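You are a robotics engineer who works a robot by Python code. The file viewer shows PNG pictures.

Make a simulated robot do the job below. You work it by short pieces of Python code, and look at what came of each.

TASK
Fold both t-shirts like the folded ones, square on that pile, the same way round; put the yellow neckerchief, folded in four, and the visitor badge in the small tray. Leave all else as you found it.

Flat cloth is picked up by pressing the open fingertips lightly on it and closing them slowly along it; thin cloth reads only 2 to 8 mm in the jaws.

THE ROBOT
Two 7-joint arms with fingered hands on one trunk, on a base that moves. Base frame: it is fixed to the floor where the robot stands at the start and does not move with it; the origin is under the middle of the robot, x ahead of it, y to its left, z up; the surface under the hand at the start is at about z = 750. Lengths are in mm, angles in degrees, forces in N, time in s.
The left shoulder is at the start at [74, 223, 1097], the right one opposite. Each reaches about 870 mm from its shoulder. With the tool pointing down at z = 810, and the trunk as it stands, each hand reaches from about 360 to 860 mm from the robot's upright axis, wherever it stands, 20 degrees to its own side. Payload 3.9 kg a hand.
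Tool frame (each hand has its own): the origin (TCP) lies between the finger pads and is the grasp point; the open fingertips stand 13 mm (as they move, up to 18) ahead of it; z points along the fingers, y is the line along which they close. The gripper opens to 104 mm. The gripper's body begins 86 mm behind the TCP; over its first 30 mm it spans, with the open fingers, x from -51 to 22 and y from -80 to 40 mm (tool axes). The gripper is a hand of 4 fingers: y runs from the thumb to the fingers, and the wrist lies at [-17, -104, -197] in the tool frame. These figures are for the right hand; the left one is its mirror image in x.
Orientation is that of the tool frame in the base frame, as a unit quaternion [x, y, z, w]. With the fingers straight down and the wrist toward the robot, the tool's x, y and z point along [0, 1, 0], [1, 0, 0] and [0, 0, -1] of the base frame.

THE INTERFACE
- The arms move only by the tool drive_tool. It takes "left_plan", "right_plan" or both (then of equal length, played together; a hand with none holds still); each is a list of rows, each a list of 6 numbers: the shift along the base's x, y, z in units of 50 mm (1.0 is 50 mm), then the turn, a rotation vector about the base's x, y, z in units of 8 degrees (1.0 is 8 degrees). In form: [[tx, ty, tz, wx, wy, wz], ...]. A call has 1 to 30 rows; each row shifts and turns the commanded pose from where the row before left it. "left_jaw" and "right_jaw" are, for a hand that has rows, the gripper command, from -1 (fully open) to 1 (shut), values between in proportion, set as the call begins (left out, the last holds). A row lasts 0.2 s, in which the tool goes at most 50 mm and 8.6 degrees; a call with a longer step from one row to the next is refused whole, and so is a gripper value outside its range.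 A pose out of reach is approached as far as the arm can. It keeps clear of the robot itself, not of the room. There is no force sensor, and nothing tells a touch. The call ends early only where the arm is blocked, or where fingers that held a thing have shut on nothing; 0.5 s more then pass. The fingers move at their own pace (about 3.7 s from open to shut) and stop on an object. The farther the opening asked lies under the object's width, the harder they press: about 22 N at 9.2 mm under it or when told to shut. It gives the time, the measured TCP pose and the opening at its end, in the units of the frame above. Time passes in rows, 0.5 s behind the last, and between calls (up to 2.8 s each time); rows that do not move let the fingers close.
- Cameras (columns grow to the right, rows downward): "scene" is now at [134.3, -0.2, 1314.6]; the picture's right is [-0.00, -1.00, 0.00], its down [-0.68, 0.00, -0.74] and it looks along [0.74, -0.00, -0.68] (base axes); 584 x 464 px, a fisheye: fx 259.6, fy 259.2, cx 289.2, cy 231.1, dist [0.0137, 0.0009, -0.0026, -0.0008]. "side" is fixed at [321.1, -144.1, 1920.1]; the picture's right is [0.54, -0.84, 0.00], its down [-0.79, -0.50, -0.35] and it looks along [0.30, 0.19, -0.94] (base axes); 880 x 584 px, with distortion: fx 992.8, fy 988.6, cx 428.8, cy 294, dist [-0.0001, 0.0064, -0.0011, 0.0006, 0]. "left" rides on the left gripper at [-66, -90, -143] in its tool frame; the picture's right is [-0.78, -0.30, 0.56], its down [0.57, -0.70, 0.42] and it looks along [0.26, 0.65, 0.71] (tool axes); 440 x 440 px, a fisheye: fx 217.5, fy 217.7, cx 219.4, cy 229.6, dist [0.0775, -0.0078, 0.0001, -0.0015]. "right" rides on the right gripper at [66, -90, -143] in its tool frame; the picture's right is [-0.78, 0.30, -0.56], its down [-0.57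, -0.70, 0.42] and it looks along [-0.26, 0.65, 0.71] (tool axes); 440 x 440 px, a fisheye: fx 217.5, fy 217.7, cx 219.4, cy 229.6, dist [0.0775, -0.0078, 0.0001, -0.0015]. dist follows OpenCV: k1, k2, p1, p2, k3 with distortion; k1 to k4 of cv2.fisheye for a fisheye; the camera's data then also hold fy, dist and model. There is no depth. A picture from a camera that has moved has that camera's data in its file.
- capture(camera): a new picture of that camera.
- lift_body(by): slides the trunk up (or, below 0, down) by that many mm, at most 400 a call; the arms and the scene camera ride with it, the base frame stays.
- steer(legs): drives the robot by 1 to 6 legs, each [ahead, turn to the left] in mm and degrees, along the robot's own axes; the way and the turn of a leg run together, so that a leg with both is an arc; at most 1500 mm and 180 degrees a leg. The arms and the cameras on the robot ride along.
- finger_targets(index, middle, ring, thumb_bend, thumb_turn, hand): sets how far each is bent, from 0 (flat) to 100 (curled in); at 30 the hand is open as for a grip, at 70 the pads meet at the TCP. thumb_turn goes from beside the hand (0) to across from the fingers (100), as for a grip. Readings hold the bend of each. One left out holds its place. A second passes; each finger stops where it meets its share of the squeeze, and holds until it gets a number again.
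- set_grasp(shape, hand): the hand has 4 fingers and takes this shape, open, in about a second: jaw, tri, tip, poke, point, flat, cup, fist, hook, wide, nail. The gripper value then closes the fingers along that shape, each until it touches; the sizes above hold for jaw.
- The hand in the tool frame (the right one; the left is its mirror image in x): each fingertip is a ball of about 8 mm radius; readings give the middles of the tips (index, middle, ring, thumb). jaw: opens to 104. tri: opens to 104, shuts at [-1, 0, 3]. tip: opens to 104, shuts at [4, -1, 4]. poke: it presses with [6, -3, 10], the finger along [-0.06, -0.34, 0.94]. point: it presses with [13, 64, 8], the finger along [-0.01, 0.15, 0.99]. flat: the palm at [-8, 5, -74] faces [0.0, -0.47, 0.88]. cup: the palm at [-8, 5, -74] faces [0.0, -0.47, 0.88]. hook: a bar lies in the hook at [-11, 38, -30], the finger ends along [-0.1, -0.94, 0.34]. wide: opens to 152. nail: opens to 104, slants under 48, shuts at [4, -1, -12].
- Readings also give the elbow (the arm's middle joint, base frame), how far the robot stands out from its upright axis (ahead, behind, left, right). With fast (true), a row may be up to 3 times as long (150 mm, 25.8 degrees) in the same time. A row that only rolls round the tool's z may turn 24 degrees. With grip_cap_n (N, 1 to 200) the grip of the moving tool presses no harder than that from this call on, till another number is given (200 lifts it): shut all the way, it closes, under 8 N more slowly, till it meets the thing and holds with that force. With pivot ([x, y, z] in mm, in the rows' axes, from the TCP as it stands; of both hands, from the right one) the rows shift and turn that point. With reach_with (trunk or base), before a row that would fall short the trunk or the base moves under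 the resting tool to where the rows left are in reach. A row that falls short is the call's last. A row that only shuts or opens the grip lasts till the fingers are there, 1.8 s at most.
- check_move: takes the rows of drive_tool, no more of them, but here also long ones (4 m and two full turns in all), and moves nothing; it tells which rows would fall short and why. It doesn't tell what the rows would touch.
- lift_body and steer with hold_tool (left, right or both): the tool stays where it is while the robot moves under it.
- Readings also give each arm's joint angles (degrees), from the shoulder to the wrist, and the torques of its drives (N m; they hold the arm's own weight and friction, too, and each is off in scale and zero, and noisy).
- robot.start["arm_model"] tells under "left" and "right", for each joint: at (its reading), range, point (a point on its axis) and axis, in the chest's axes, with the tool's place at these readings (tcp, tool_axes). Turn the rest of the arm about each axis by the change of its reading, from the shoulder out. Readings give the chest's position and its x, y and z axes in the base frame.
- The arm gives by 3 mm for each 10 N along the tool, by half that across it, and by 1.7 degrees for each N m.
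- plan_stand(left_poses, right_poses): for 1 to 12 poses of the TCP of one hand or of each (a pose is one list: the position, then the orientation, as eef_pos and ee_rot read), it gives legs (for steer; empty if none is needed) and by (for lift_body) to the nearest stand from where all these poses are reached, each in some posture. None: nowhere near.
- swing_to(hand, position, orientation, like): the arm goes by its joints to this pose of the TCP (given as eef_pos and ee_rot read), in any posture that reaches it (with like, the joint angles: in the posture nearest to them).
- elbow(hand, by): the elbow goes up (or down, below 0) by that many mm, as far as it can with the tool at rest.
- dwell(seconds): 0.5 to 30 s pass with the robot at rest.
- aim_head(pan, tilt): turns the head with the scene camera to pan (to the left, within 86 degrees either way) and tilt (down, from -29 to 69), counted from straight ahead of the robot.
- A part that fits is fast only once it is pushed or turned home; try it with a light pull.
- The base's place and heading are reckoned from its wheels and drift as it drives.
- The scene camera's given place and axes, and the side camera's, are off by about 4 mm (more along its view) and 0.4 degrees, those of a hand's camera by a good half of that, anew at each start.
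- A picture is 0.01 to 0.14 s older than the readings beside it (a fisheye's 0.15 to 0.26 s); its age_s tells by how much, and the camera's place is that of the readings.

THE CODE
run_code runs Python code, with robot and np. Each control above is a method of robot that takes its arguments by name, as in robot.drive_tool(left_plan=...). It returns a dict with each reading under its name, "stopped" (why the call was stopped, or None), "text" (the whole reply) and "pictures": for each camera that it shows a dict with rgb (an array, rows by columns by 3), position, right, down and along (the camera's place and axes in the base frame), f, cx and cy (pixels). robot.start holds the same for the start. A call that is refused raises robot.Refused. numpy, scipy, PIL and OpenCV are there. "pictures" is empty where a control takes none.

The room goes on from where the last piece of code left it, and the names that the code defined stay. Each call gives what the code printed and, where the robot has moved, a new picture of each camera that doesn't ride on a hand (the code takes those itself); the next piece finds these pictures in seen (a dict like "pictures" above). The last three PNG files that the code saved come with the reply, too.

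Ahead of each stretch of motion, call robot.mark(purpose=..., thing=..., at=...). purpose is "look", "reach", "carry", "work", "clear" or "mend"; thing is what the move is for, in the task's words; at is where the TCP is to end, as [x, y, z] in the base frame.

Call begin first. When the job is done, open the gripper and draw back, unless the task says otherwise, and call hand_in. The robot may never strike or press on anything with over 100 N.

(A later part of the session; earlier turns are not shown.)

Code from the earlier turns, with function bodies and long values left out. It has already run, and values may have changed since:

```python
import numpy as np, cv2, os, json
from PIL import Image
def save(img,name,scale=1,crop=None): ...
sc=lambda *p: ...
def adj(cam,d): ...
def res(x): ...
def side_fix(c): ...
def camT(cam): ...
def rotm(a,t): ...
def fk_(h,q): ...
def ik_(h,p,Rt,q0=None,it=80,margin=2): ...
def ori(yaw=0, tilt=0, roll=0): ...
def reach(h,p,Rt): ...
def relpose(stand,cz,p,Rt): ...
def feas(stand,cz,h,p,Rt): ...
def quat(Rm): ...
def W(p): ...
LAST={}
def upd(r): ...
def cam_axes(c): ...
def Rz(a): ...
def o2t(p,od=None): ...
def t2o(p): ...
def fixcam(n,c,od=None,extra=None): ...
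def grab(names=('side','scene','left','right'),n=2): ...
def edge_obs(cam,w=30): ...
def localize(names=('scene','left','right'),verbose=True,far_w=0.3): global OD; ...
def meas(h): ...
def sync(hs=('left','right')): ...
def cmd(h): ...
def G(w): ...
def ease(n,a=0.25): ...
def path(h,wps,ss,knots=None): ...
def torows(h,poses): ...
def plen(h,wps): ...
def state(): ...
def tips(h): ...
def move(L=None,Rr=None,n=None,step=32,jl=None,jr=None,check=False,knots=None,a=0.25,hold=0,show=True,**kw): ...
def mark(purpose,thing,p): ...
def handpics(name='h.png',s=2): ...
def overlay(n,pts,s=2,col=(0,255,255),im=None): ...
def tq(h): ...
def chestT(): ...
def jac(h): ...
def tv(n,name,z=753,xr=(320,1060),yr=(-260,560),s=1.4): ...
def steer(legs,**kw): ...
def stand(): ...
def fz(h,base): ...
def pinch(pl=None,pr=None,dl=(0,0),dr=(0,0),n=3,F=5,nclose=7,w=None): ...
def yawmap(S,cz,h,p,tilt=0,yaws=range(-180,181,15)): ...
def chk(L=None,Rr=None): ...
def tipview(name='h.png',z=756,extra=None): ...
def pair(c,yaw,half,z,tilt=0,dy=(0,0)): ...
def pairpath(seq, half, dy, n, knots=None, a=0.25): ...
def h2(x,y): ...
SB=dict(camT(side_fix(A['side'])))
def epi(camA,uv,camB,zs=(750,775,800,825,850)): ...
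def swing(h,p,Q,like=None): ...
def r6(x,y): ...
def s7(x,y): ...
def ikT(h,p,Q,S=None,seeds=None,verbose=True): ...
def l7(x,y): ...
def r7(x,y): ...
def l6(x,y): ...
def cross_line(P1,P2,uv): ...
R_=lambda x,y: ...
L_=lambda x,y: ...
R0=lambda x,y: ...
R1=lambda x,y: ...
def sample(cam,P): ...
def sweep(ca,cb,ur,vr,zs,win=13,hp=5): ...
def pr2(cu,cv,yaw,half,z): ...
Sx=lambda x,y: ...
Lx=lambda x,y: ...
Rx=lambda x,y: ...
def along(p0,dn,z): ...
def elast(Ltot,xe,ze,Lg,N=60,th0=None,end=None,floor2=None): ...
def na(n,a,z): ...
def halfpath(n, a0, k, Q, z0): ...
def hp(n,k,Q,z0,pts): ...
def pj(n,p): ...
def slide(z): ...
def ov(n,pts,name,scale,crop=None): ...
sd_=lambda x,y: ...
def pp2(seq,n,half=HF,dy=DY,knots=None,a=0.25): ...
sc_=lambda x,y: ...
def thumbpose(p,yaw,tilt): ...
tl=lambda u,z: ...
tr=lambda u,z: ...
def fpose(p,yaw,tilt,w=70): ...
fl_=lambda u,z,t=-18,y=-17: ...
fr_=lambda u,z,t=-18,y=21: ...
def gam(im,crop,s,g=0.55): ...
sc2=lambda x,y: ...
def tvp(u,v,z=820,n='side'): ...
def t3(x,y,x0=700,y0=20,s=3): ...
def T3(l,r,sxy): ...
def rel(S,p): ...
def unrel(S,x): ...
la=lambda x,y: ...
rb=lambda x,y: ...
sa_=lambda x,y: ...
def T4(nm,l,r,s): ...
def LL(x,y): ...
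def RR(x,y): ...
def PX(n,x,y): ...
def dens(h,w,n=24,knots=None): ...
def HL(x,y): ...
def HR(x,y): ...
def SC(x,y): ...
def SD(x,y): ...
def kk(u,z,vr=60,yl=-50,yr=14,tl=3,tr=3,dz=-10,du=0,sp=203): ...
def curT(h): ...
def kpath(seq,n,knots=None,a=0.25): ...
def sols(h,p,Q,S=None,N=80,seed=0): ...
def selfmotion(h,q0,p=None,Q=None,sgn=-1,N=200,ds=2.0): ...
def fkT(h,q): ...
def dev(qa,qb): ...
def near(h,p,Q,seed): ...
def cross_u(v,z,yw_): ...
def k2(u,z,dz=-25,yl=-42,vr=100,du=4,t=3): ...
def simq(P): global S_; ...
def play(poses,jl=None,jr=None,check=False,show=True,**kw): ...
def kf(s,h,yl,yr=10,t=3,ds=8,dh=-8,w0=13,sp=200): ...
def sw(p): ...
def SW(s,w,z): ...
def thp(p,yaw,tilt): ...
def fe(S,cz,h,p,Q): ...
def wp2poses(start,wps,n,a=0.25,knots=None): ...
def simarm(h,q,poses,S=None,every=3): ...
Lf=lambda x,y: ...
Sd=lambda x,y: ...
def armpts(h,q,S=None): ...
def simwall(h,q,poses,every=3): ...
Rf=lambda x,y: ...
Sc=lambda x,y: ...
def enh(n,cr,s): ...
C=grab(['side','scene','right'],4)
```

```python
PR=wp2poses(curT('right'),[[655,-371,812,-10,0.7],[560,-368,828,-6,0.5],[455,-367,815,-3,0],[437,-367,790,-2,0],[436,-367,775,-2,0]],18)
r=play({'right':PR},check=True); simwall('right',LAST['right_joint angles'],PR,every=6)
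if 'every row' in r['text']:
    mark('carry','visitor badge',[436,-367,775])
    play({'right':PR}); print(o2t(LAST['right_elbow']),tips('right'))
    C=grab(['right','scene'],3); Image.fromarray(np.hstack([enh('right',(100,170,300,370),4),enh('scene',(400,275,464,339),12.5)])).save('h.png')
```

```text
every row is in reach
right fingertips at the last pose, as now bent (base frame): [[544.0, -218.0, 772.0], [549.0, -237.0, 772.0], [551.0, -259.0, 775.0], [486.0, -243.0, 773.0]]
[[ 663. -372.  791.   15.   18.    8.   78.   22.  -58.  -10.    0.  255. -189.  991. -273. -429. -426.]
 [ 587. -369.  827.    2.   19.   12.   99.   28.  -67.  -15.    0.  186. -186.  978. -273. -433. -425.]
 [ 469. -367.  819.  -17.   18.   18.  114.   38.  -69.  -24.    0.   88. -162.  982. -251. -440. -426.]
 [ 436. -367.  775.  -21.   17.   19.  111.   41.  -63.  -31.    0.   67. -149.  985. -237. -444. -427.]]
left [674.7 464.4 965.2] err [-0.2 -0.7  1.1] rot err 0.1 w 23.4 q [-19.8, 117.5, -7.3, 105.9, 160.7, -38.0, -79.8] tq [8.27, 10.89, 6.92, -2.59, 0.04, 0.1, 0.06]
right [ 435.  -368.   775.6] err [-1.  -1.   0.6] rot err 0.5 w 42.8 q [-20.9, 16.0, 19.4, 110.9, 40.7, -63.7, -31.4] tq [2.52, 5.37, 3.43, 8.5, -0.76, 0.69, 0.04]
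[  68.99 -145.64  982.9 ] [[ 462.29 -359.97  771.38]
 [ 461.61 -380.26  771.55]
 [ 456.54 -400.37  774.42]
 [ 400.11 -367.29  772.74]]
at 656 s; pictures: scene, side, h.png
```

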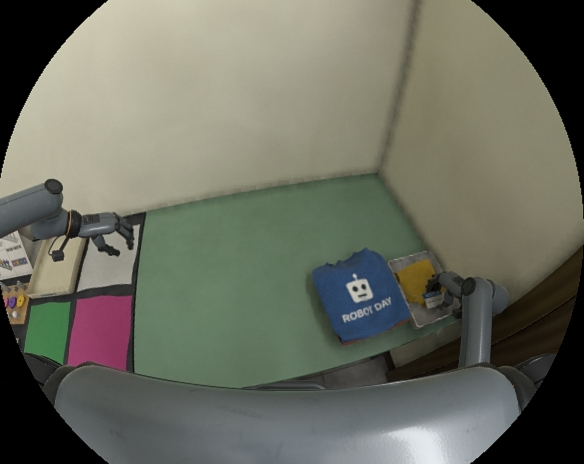

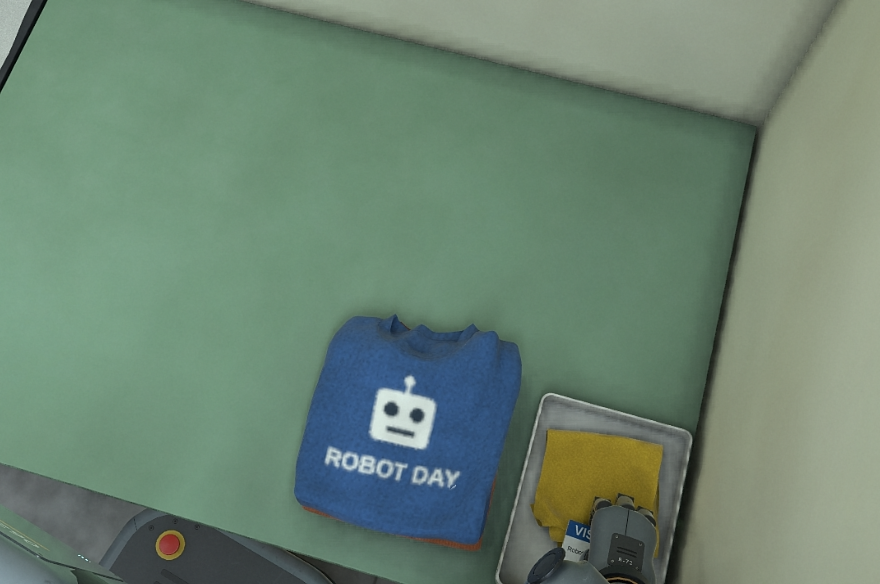

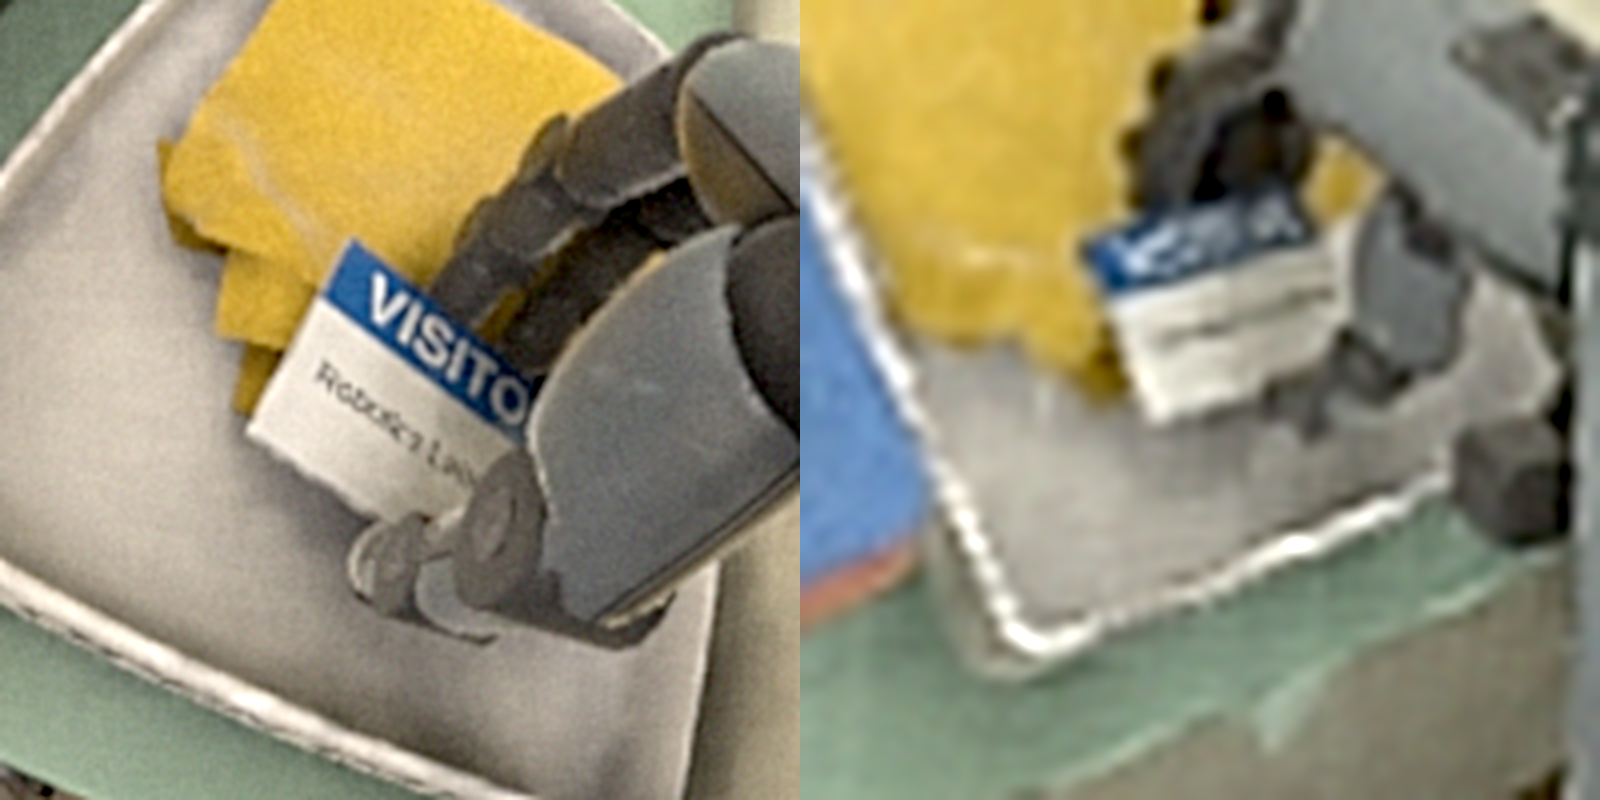

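```python
import inspect
print(curT('right'), curT('left'))
try:
    print(tips('right'))
except Exception as e: print(e)
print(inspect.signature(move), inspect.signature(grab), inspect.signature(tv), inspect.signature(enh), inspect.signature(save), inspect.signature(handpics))
C=grab(['scene','side','right'],1) if True else None
from PIL import Image
Image.fromarray(C['right']['rgb']).resize((880,880),Image.LANCZOS).save('r.png')
Image.fromarray(C['side']['rgb']).save('s.png')
Image.fromarray(C['scene']['rgb']).resize((1168,928),Image.LANCZOS).save('c.png')
```

```text
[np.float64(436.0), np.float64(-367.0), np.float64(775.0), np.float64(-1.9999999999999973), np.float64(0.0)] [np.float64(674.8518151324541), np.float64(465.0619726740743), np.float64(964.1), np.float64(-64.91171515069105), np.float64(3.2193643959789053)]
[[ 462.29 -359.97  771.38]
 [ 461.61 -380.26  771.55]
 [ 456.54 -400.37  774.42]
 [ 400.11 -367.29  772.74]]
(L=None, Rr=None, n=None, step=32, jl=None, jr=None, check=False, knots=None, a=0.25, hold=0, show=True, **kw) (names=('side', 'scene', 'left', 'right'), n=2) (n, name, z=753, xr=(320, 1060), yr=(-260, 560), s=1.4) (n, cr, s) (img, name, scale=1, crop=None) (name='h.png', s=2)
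at 656 s; pictures: r.png, s.png, c.png
```

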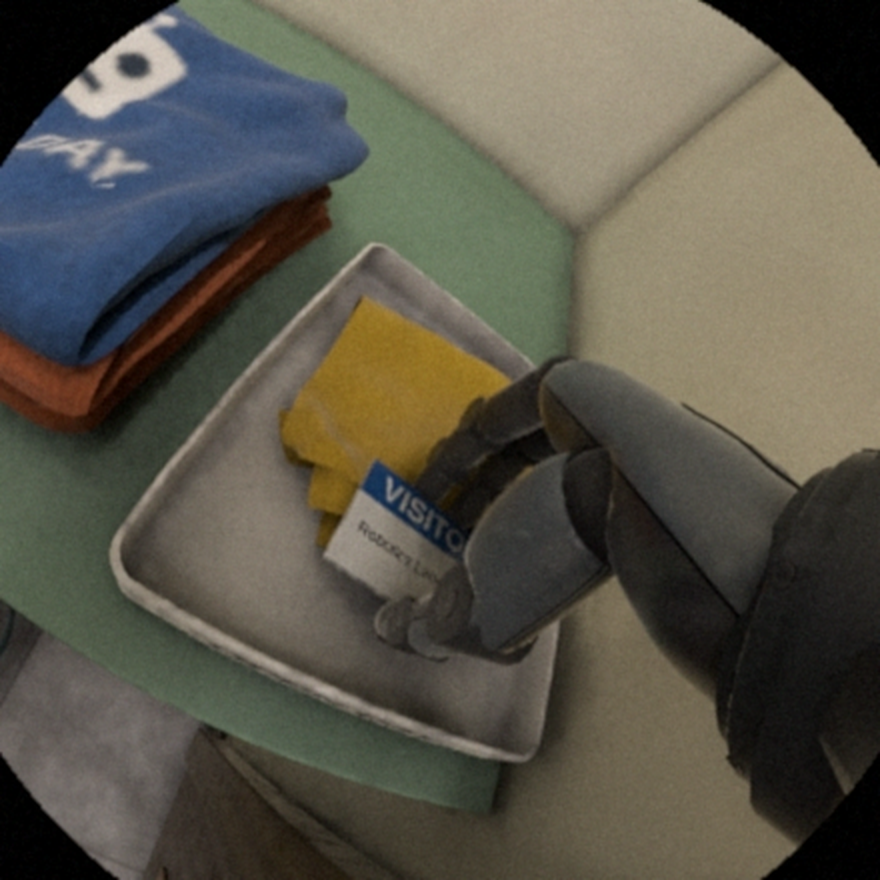

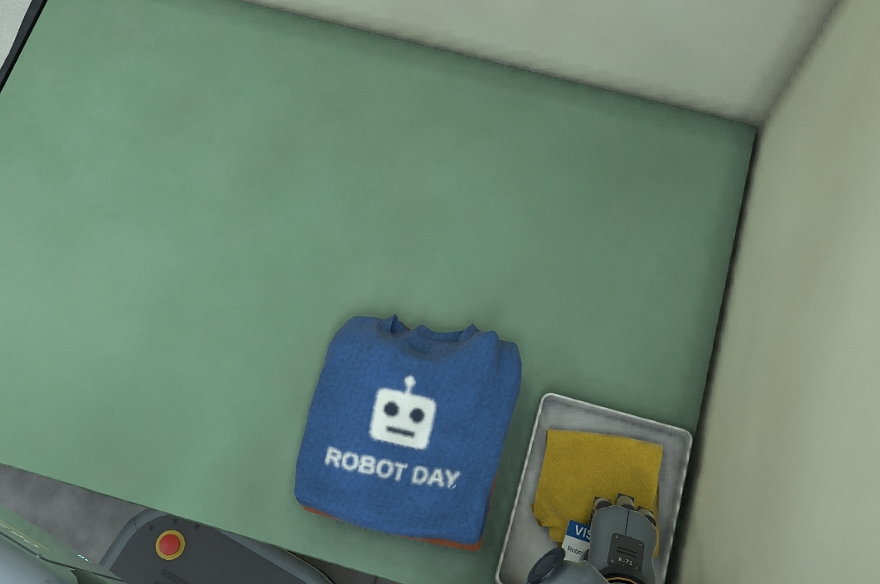

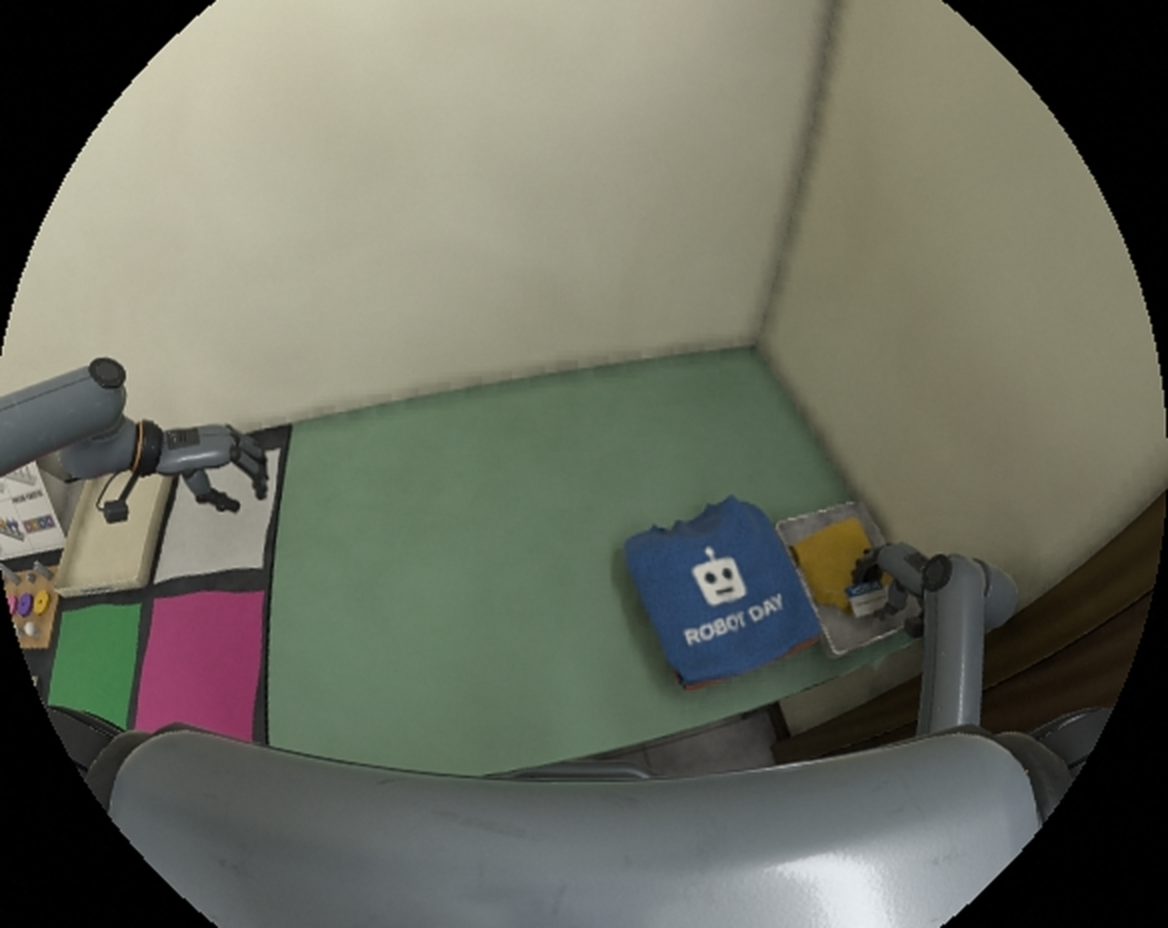

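```python
mark('clear','visitor badge',[438,-367,776])
r=move(Rr=[([438,-367,776],ori(-2,0))],n=2,jr=G(60),hold=4)
print(tips('right'))
C=grab(['scene','side','right'],1)
Image.fromarray(C['right']['rgb']).resize((880,880),Image.LANCZOS).save('r.png')
```

```text
left [674.6 464.4 965.2] err [-0.3 -0.6  1.1] rot err 0.1 w 23.4 q [-19.8, 117.5, -7.3, 105.9, 160.7, -38.0, -79.8] tq [8.38, 10.98, 6.98, -2.49, 0.05, 0.05, 0.04]
right [ 436.6 -367.9  777.1] err [-1.4 -0.9  1.1] rot err 0.5 w 60.8 q [-20.7, 16.1, 19.4, 110.9, 40.5, -63.8, -31.1] tq [1.9, 5.56, 3.47, 8.36, -0.66, 0.61, 0.08]
[[ 475.32 -359.11  773.17]
 [ 474.29 -380.68  772.55]
 [ 473.13 -402.76  777.32]
 [ 397.63 -366.56  773.64]]
at 657 s; pictures: scene, side, r.png
```

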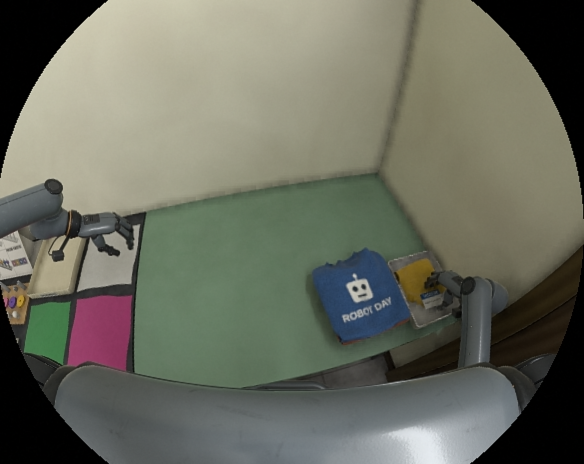

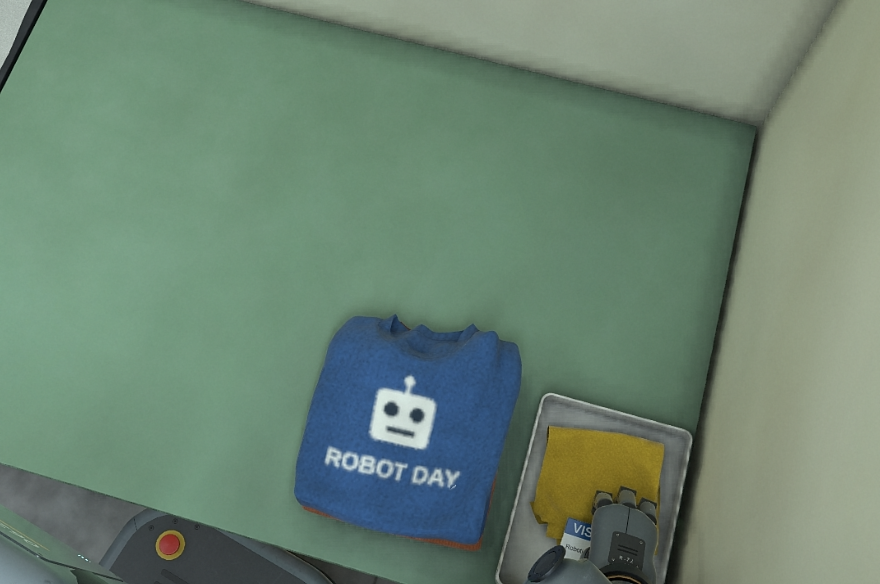

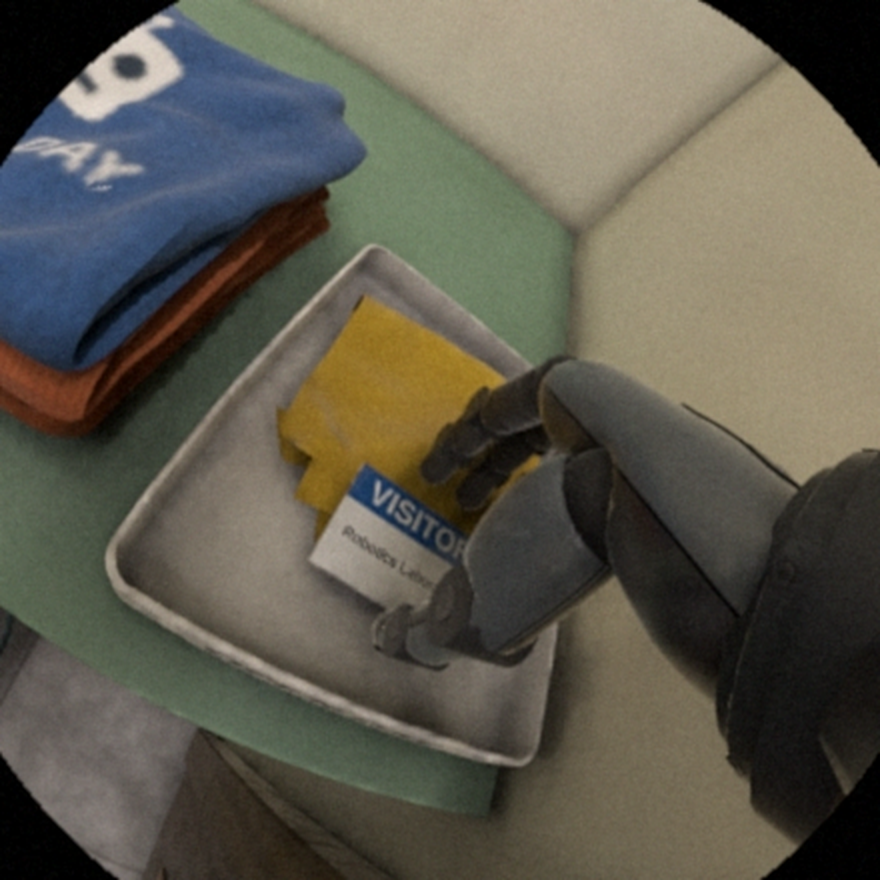

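```python
c=curT('right')
poses=wp2poses(c,[[438,-367,800,-2,0],[438,-362,850,-2,0],[425,-345,925,-2,0]],8)
for p in poses: print(np.round(p[0],1))
simwall('right',LAST['right_joint angles'],poses)
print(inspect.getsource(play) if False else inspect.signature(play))
```

```text
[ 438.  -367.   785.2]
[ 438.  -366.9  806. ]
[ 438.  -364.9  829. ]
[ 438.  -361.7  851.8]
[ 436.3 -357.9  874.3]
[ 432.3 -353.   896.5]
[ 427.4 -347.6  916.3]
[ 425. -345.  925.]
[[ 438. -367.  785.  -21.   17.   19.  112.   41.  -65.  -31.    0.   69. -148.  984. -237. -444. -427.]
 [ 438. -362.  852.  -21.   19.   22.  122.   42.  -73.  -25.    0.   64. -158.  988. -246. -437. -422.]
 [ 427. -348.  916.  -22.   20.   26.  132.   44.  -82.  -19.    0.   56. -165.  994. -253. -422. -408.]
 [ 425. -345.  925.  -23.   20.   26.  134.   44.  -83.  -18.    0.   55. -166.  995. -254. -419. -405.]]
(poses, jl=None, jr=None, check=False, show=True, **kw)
at 657 s; pictures: none, as the robot has not moved
```

```python
am=robot.start['arm_model']['right']
print([j['range'] for j in am['joints']] if isinstance(am,dict) and 'joints' in am else am)
for end in ([440,-340,920,-2,20],[450,-335,930,-2,25]):
    poses=wp2poses(c,[[438,-367,800,-2,0],[440,-360,850,-2,5],end],8)
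    simwall('right',LAST['right_joint angles'],poses)
print(ori(0,20))
```

```text
{'at': [17.9, 14.08, -11.79, 137.02, 7.64, -115.0, 23.86], 'range': [[-66.0, 170.0], [-23.0, 147.0], [-147.0, 147.0], [2.0, 144.0], [-164.0, 164.0], [-115.0, 115.0], [-172.0, 172.0]], 'point': [[69.9, -153.6, 0.1], [76.2, -222.8, 1.0], [102.8, -242.7, -79.1], [192.6, -280.5, -259.0], [263.6, -239.3, -181.3], [378.3, -211.4, 27.5], [411.3, -211.1, -16.5]], 'axis': [[0.0, -0.9554, 0.2955], [-0.9516, -0.0908, -0.2937], [0.307, -0.229, -0.9237], [0.2107, -0.9302, 0.3006], [0.4081, 0.3631, 0.8376], [0.3269, -0.9148, 0.2373], [0.6, 0.007, -0.7999]], 'slides': [False, False, False, False, False, False, False], 'tcp': [482.2, -193.1, -169.2], 'tool_axes': [[-0.0037, 1.0, 0.0059], [1.0, 0.0037, -0.0022], [-0.0022, 0.0059, -1.0]]}
[[ 438. -367.  786.  -21.   17.   19.  112.   41.  -65.  -31.    0.   69. -148.  984. -237. -444. -427.]
 [ 440. -359.  854.  -24.   16.   23.  123.   45.  -69.  -28.    0.   55. -143.  988. -232. -435. -419.]
 [ 440. -343.  913.  -28.   11.   29.  133.   53.  -65.  -32.    0.   35. -113.  991. -201. -418. -402.]
 [ 440. -340.  920.  -29.   10.   29.  135.   55.  -63.  -33.    0.   33. -107.  992. -195. -415. -399.]]
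[[ 438. -367.  787.  -21.   17.   20.  112.   41.  -65.  -31.    0.   69. -149.  984. -237. -444. -427.]
 [ 441. -358.  861.  -24.   16.   24.  125.   45.  -68.  -28.    0.   53. -141.  988. -229. -433. -418.]
 [ 449. -338.  923.  -29.    9.   29.  134.   56.  -62.  -34.    0.   36. -104.  990. -192. -413. -397.]
 [ 450. -335.  930.  -30.    8.   30.  135.   58.  -60.  -36.    0.   34.  -97.  990. -185. -410. -394.]]
[[ 0.    0.94  0.34]
 [ 1.    0.    0.  ]
 [ 0.    0.34 -0.94]]
at 657 s; pictures: none, as the robot has not moved
```

```python
mark('clear','visitor badge',[445,-338,930])
c=curT('right')
poses=wp2poses(c,[[438,-367,800,-2,0],[439,-363,835,-2,2]],3)
r=play({'right':poses},show=False)
c=curT('right')
poses=wp2poses(c,[[441,-354,880,-2,8],[445,-338,930,-2,18]],6)
l=curT('left')
print(l)
lp=[(np.array(l[:3]),ori(l[3],l[4]))]*len(poses)
try:
    r=play({'right':poses,'left':lp},jr=-1,jl=-1)
except Exception as e:
    print('ERR',e)
C=grab(['scene','side','right'],2)
Image.fromarray(C['right']['rgb']).resize((880,880),Image.LANCZOS).save('r.png')
```

```text
[np.float64(674.8518151324541), np.float64(465.0619726740743), np.float64(964.1), np.float64(-64.91171515069105), np.float64(3.2193643959789053)]
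left [674.5 464.4 964.9] err [-0.4 -0.6  0.8] rot err 0.2 w 96.5 q [-19.7, 117.6, -7.4, 105.9, 160.9, -38.0, -79.8] tq [8.6, 11.5, 6.79, -2.62, 0.05, 0.07, 0.03]
right [ 443.9 -339.   931.4] err [-1.1 -1.   1.4] rot err 0.2 w 103.0 q [-28.5, 12.7, 28.6, 135.9, 53.1, -65.4, -28.6] tq [0.69, 4.98, 3.62, 7.95, -0.48, 0.79, 0.05]
at 661 s; pictures: scene, side, r.png
```

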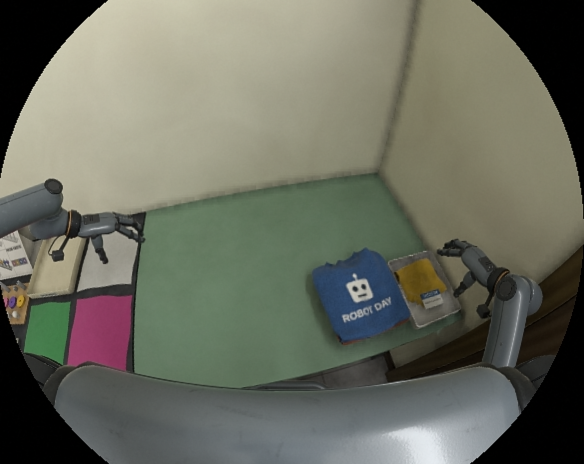

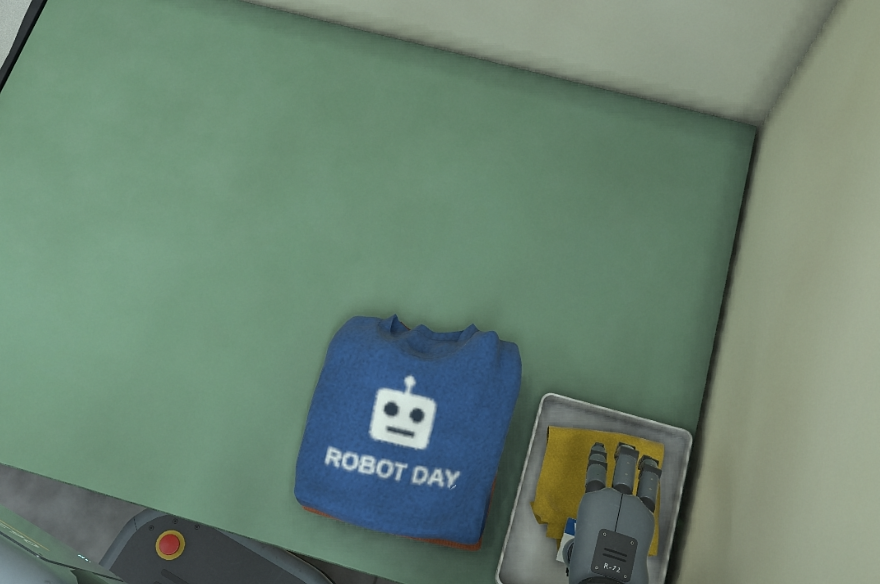

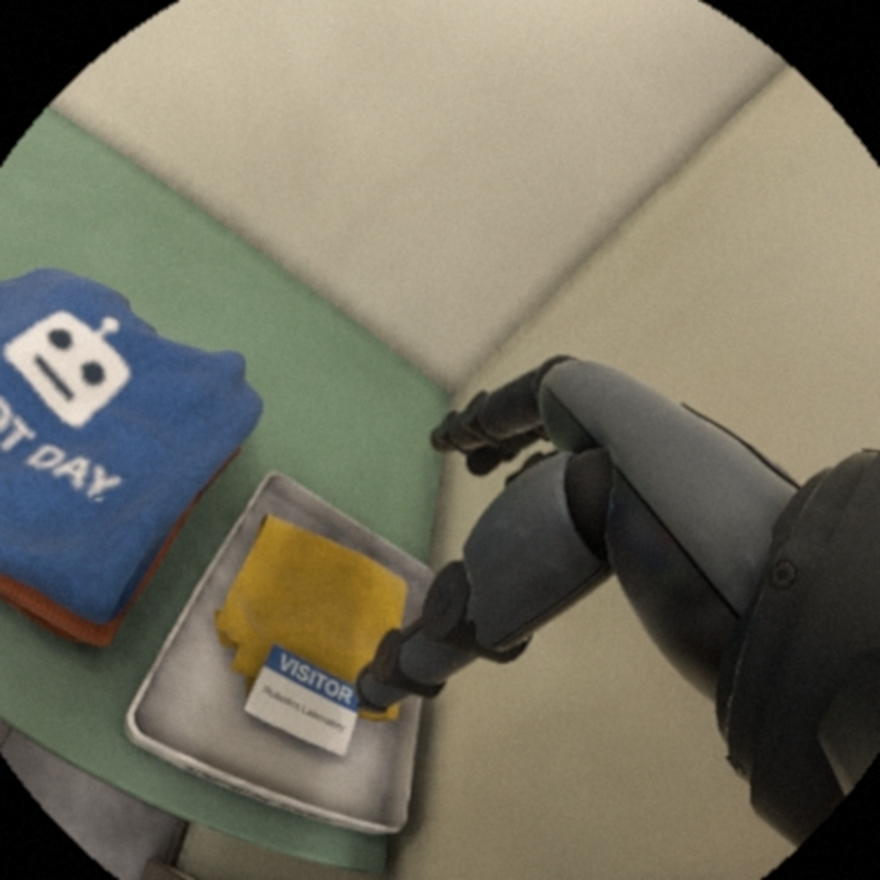

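```python
C=grab(['scene','side','right','left'],3)
a=Image.fromarray(C['scene']['rgb']).crop((290,220,490,370)).resize((1200,900),Image.LANCZOS); a.save('c.png')
sb=SB['rgb'] if isinstance(SB,dict) else SB
Image.fromarray(np.vstack([np.asarray(sb)[...,:3],C['side']['rgb']]).astype(np.uint8)).save('s.png')
st=robot.start['pictures']['scene']['rgb']
Image.fromarray(np.hstack([st,C['scene']['rgb']]).astype(np.uint8)).resize((1752,696),Image.LANCZOS).save('t.png')
```

```text
at 664 s; pictures: c.png, s.png, t.png
```

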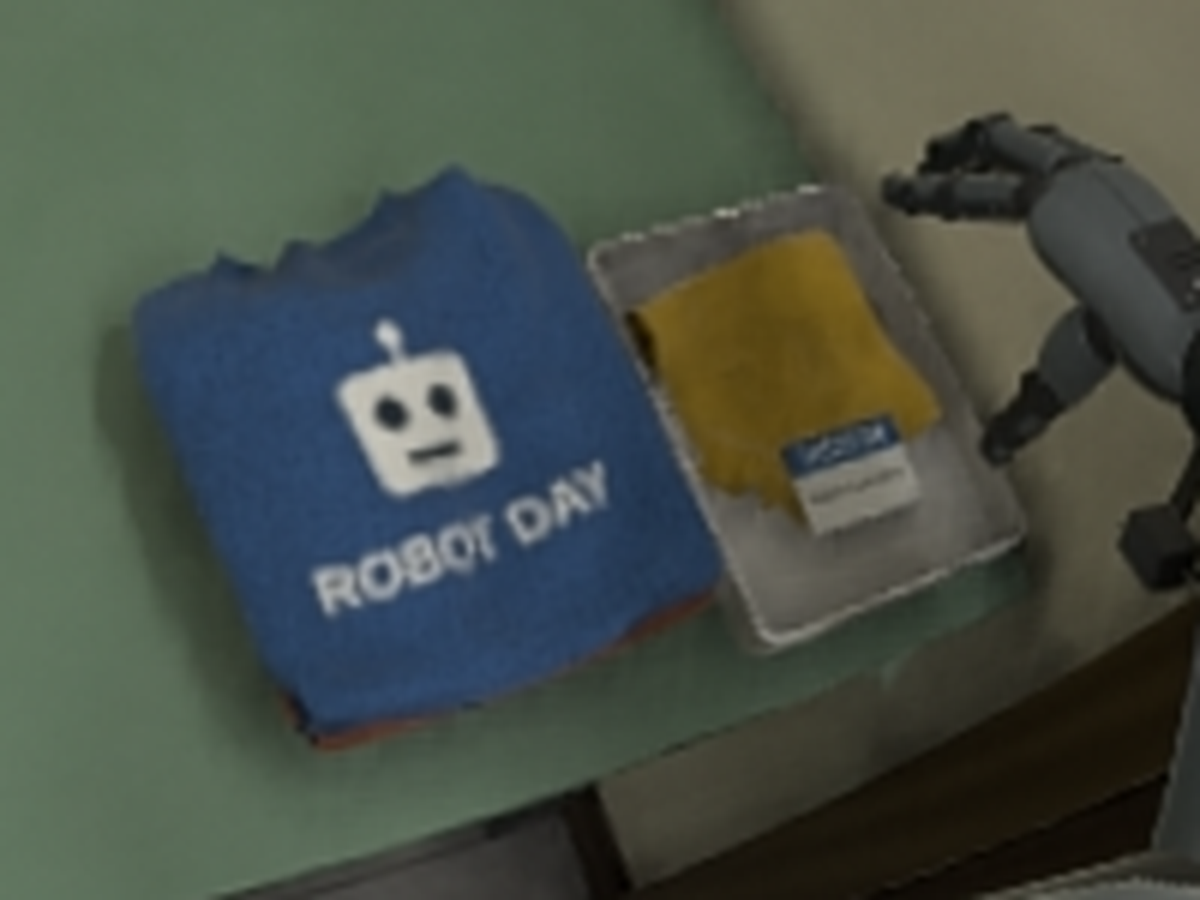

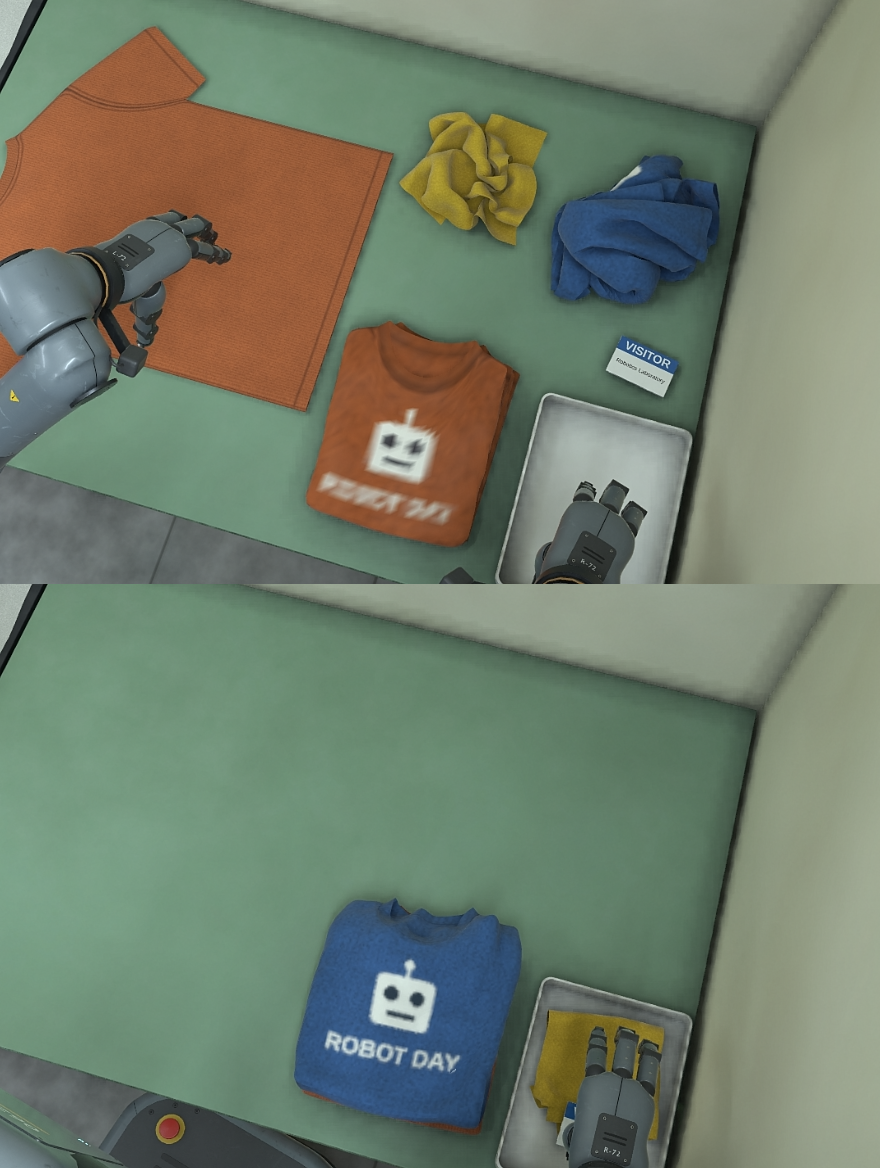

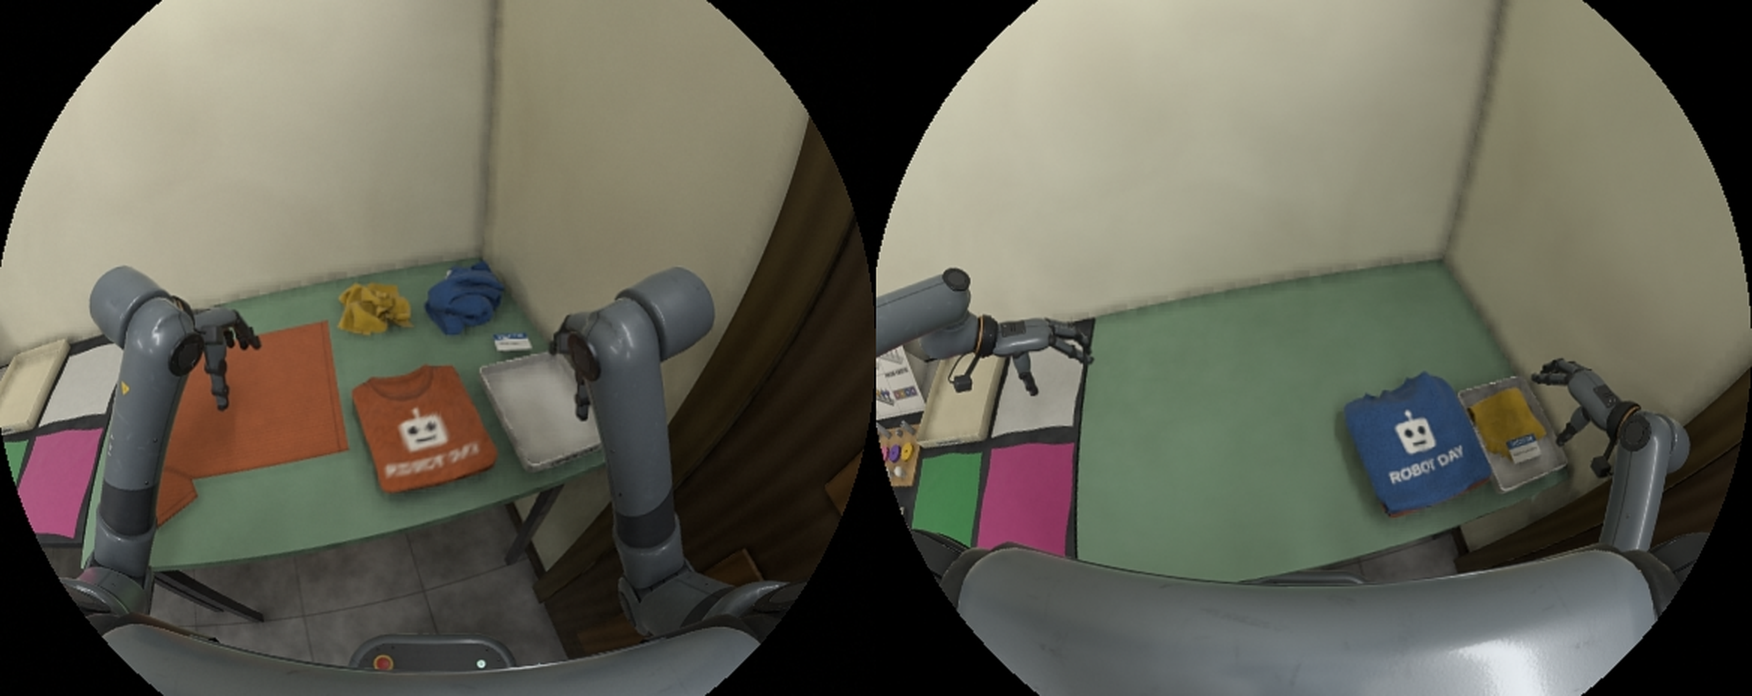

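Request:
hand_in()

```text
Handed in.
```

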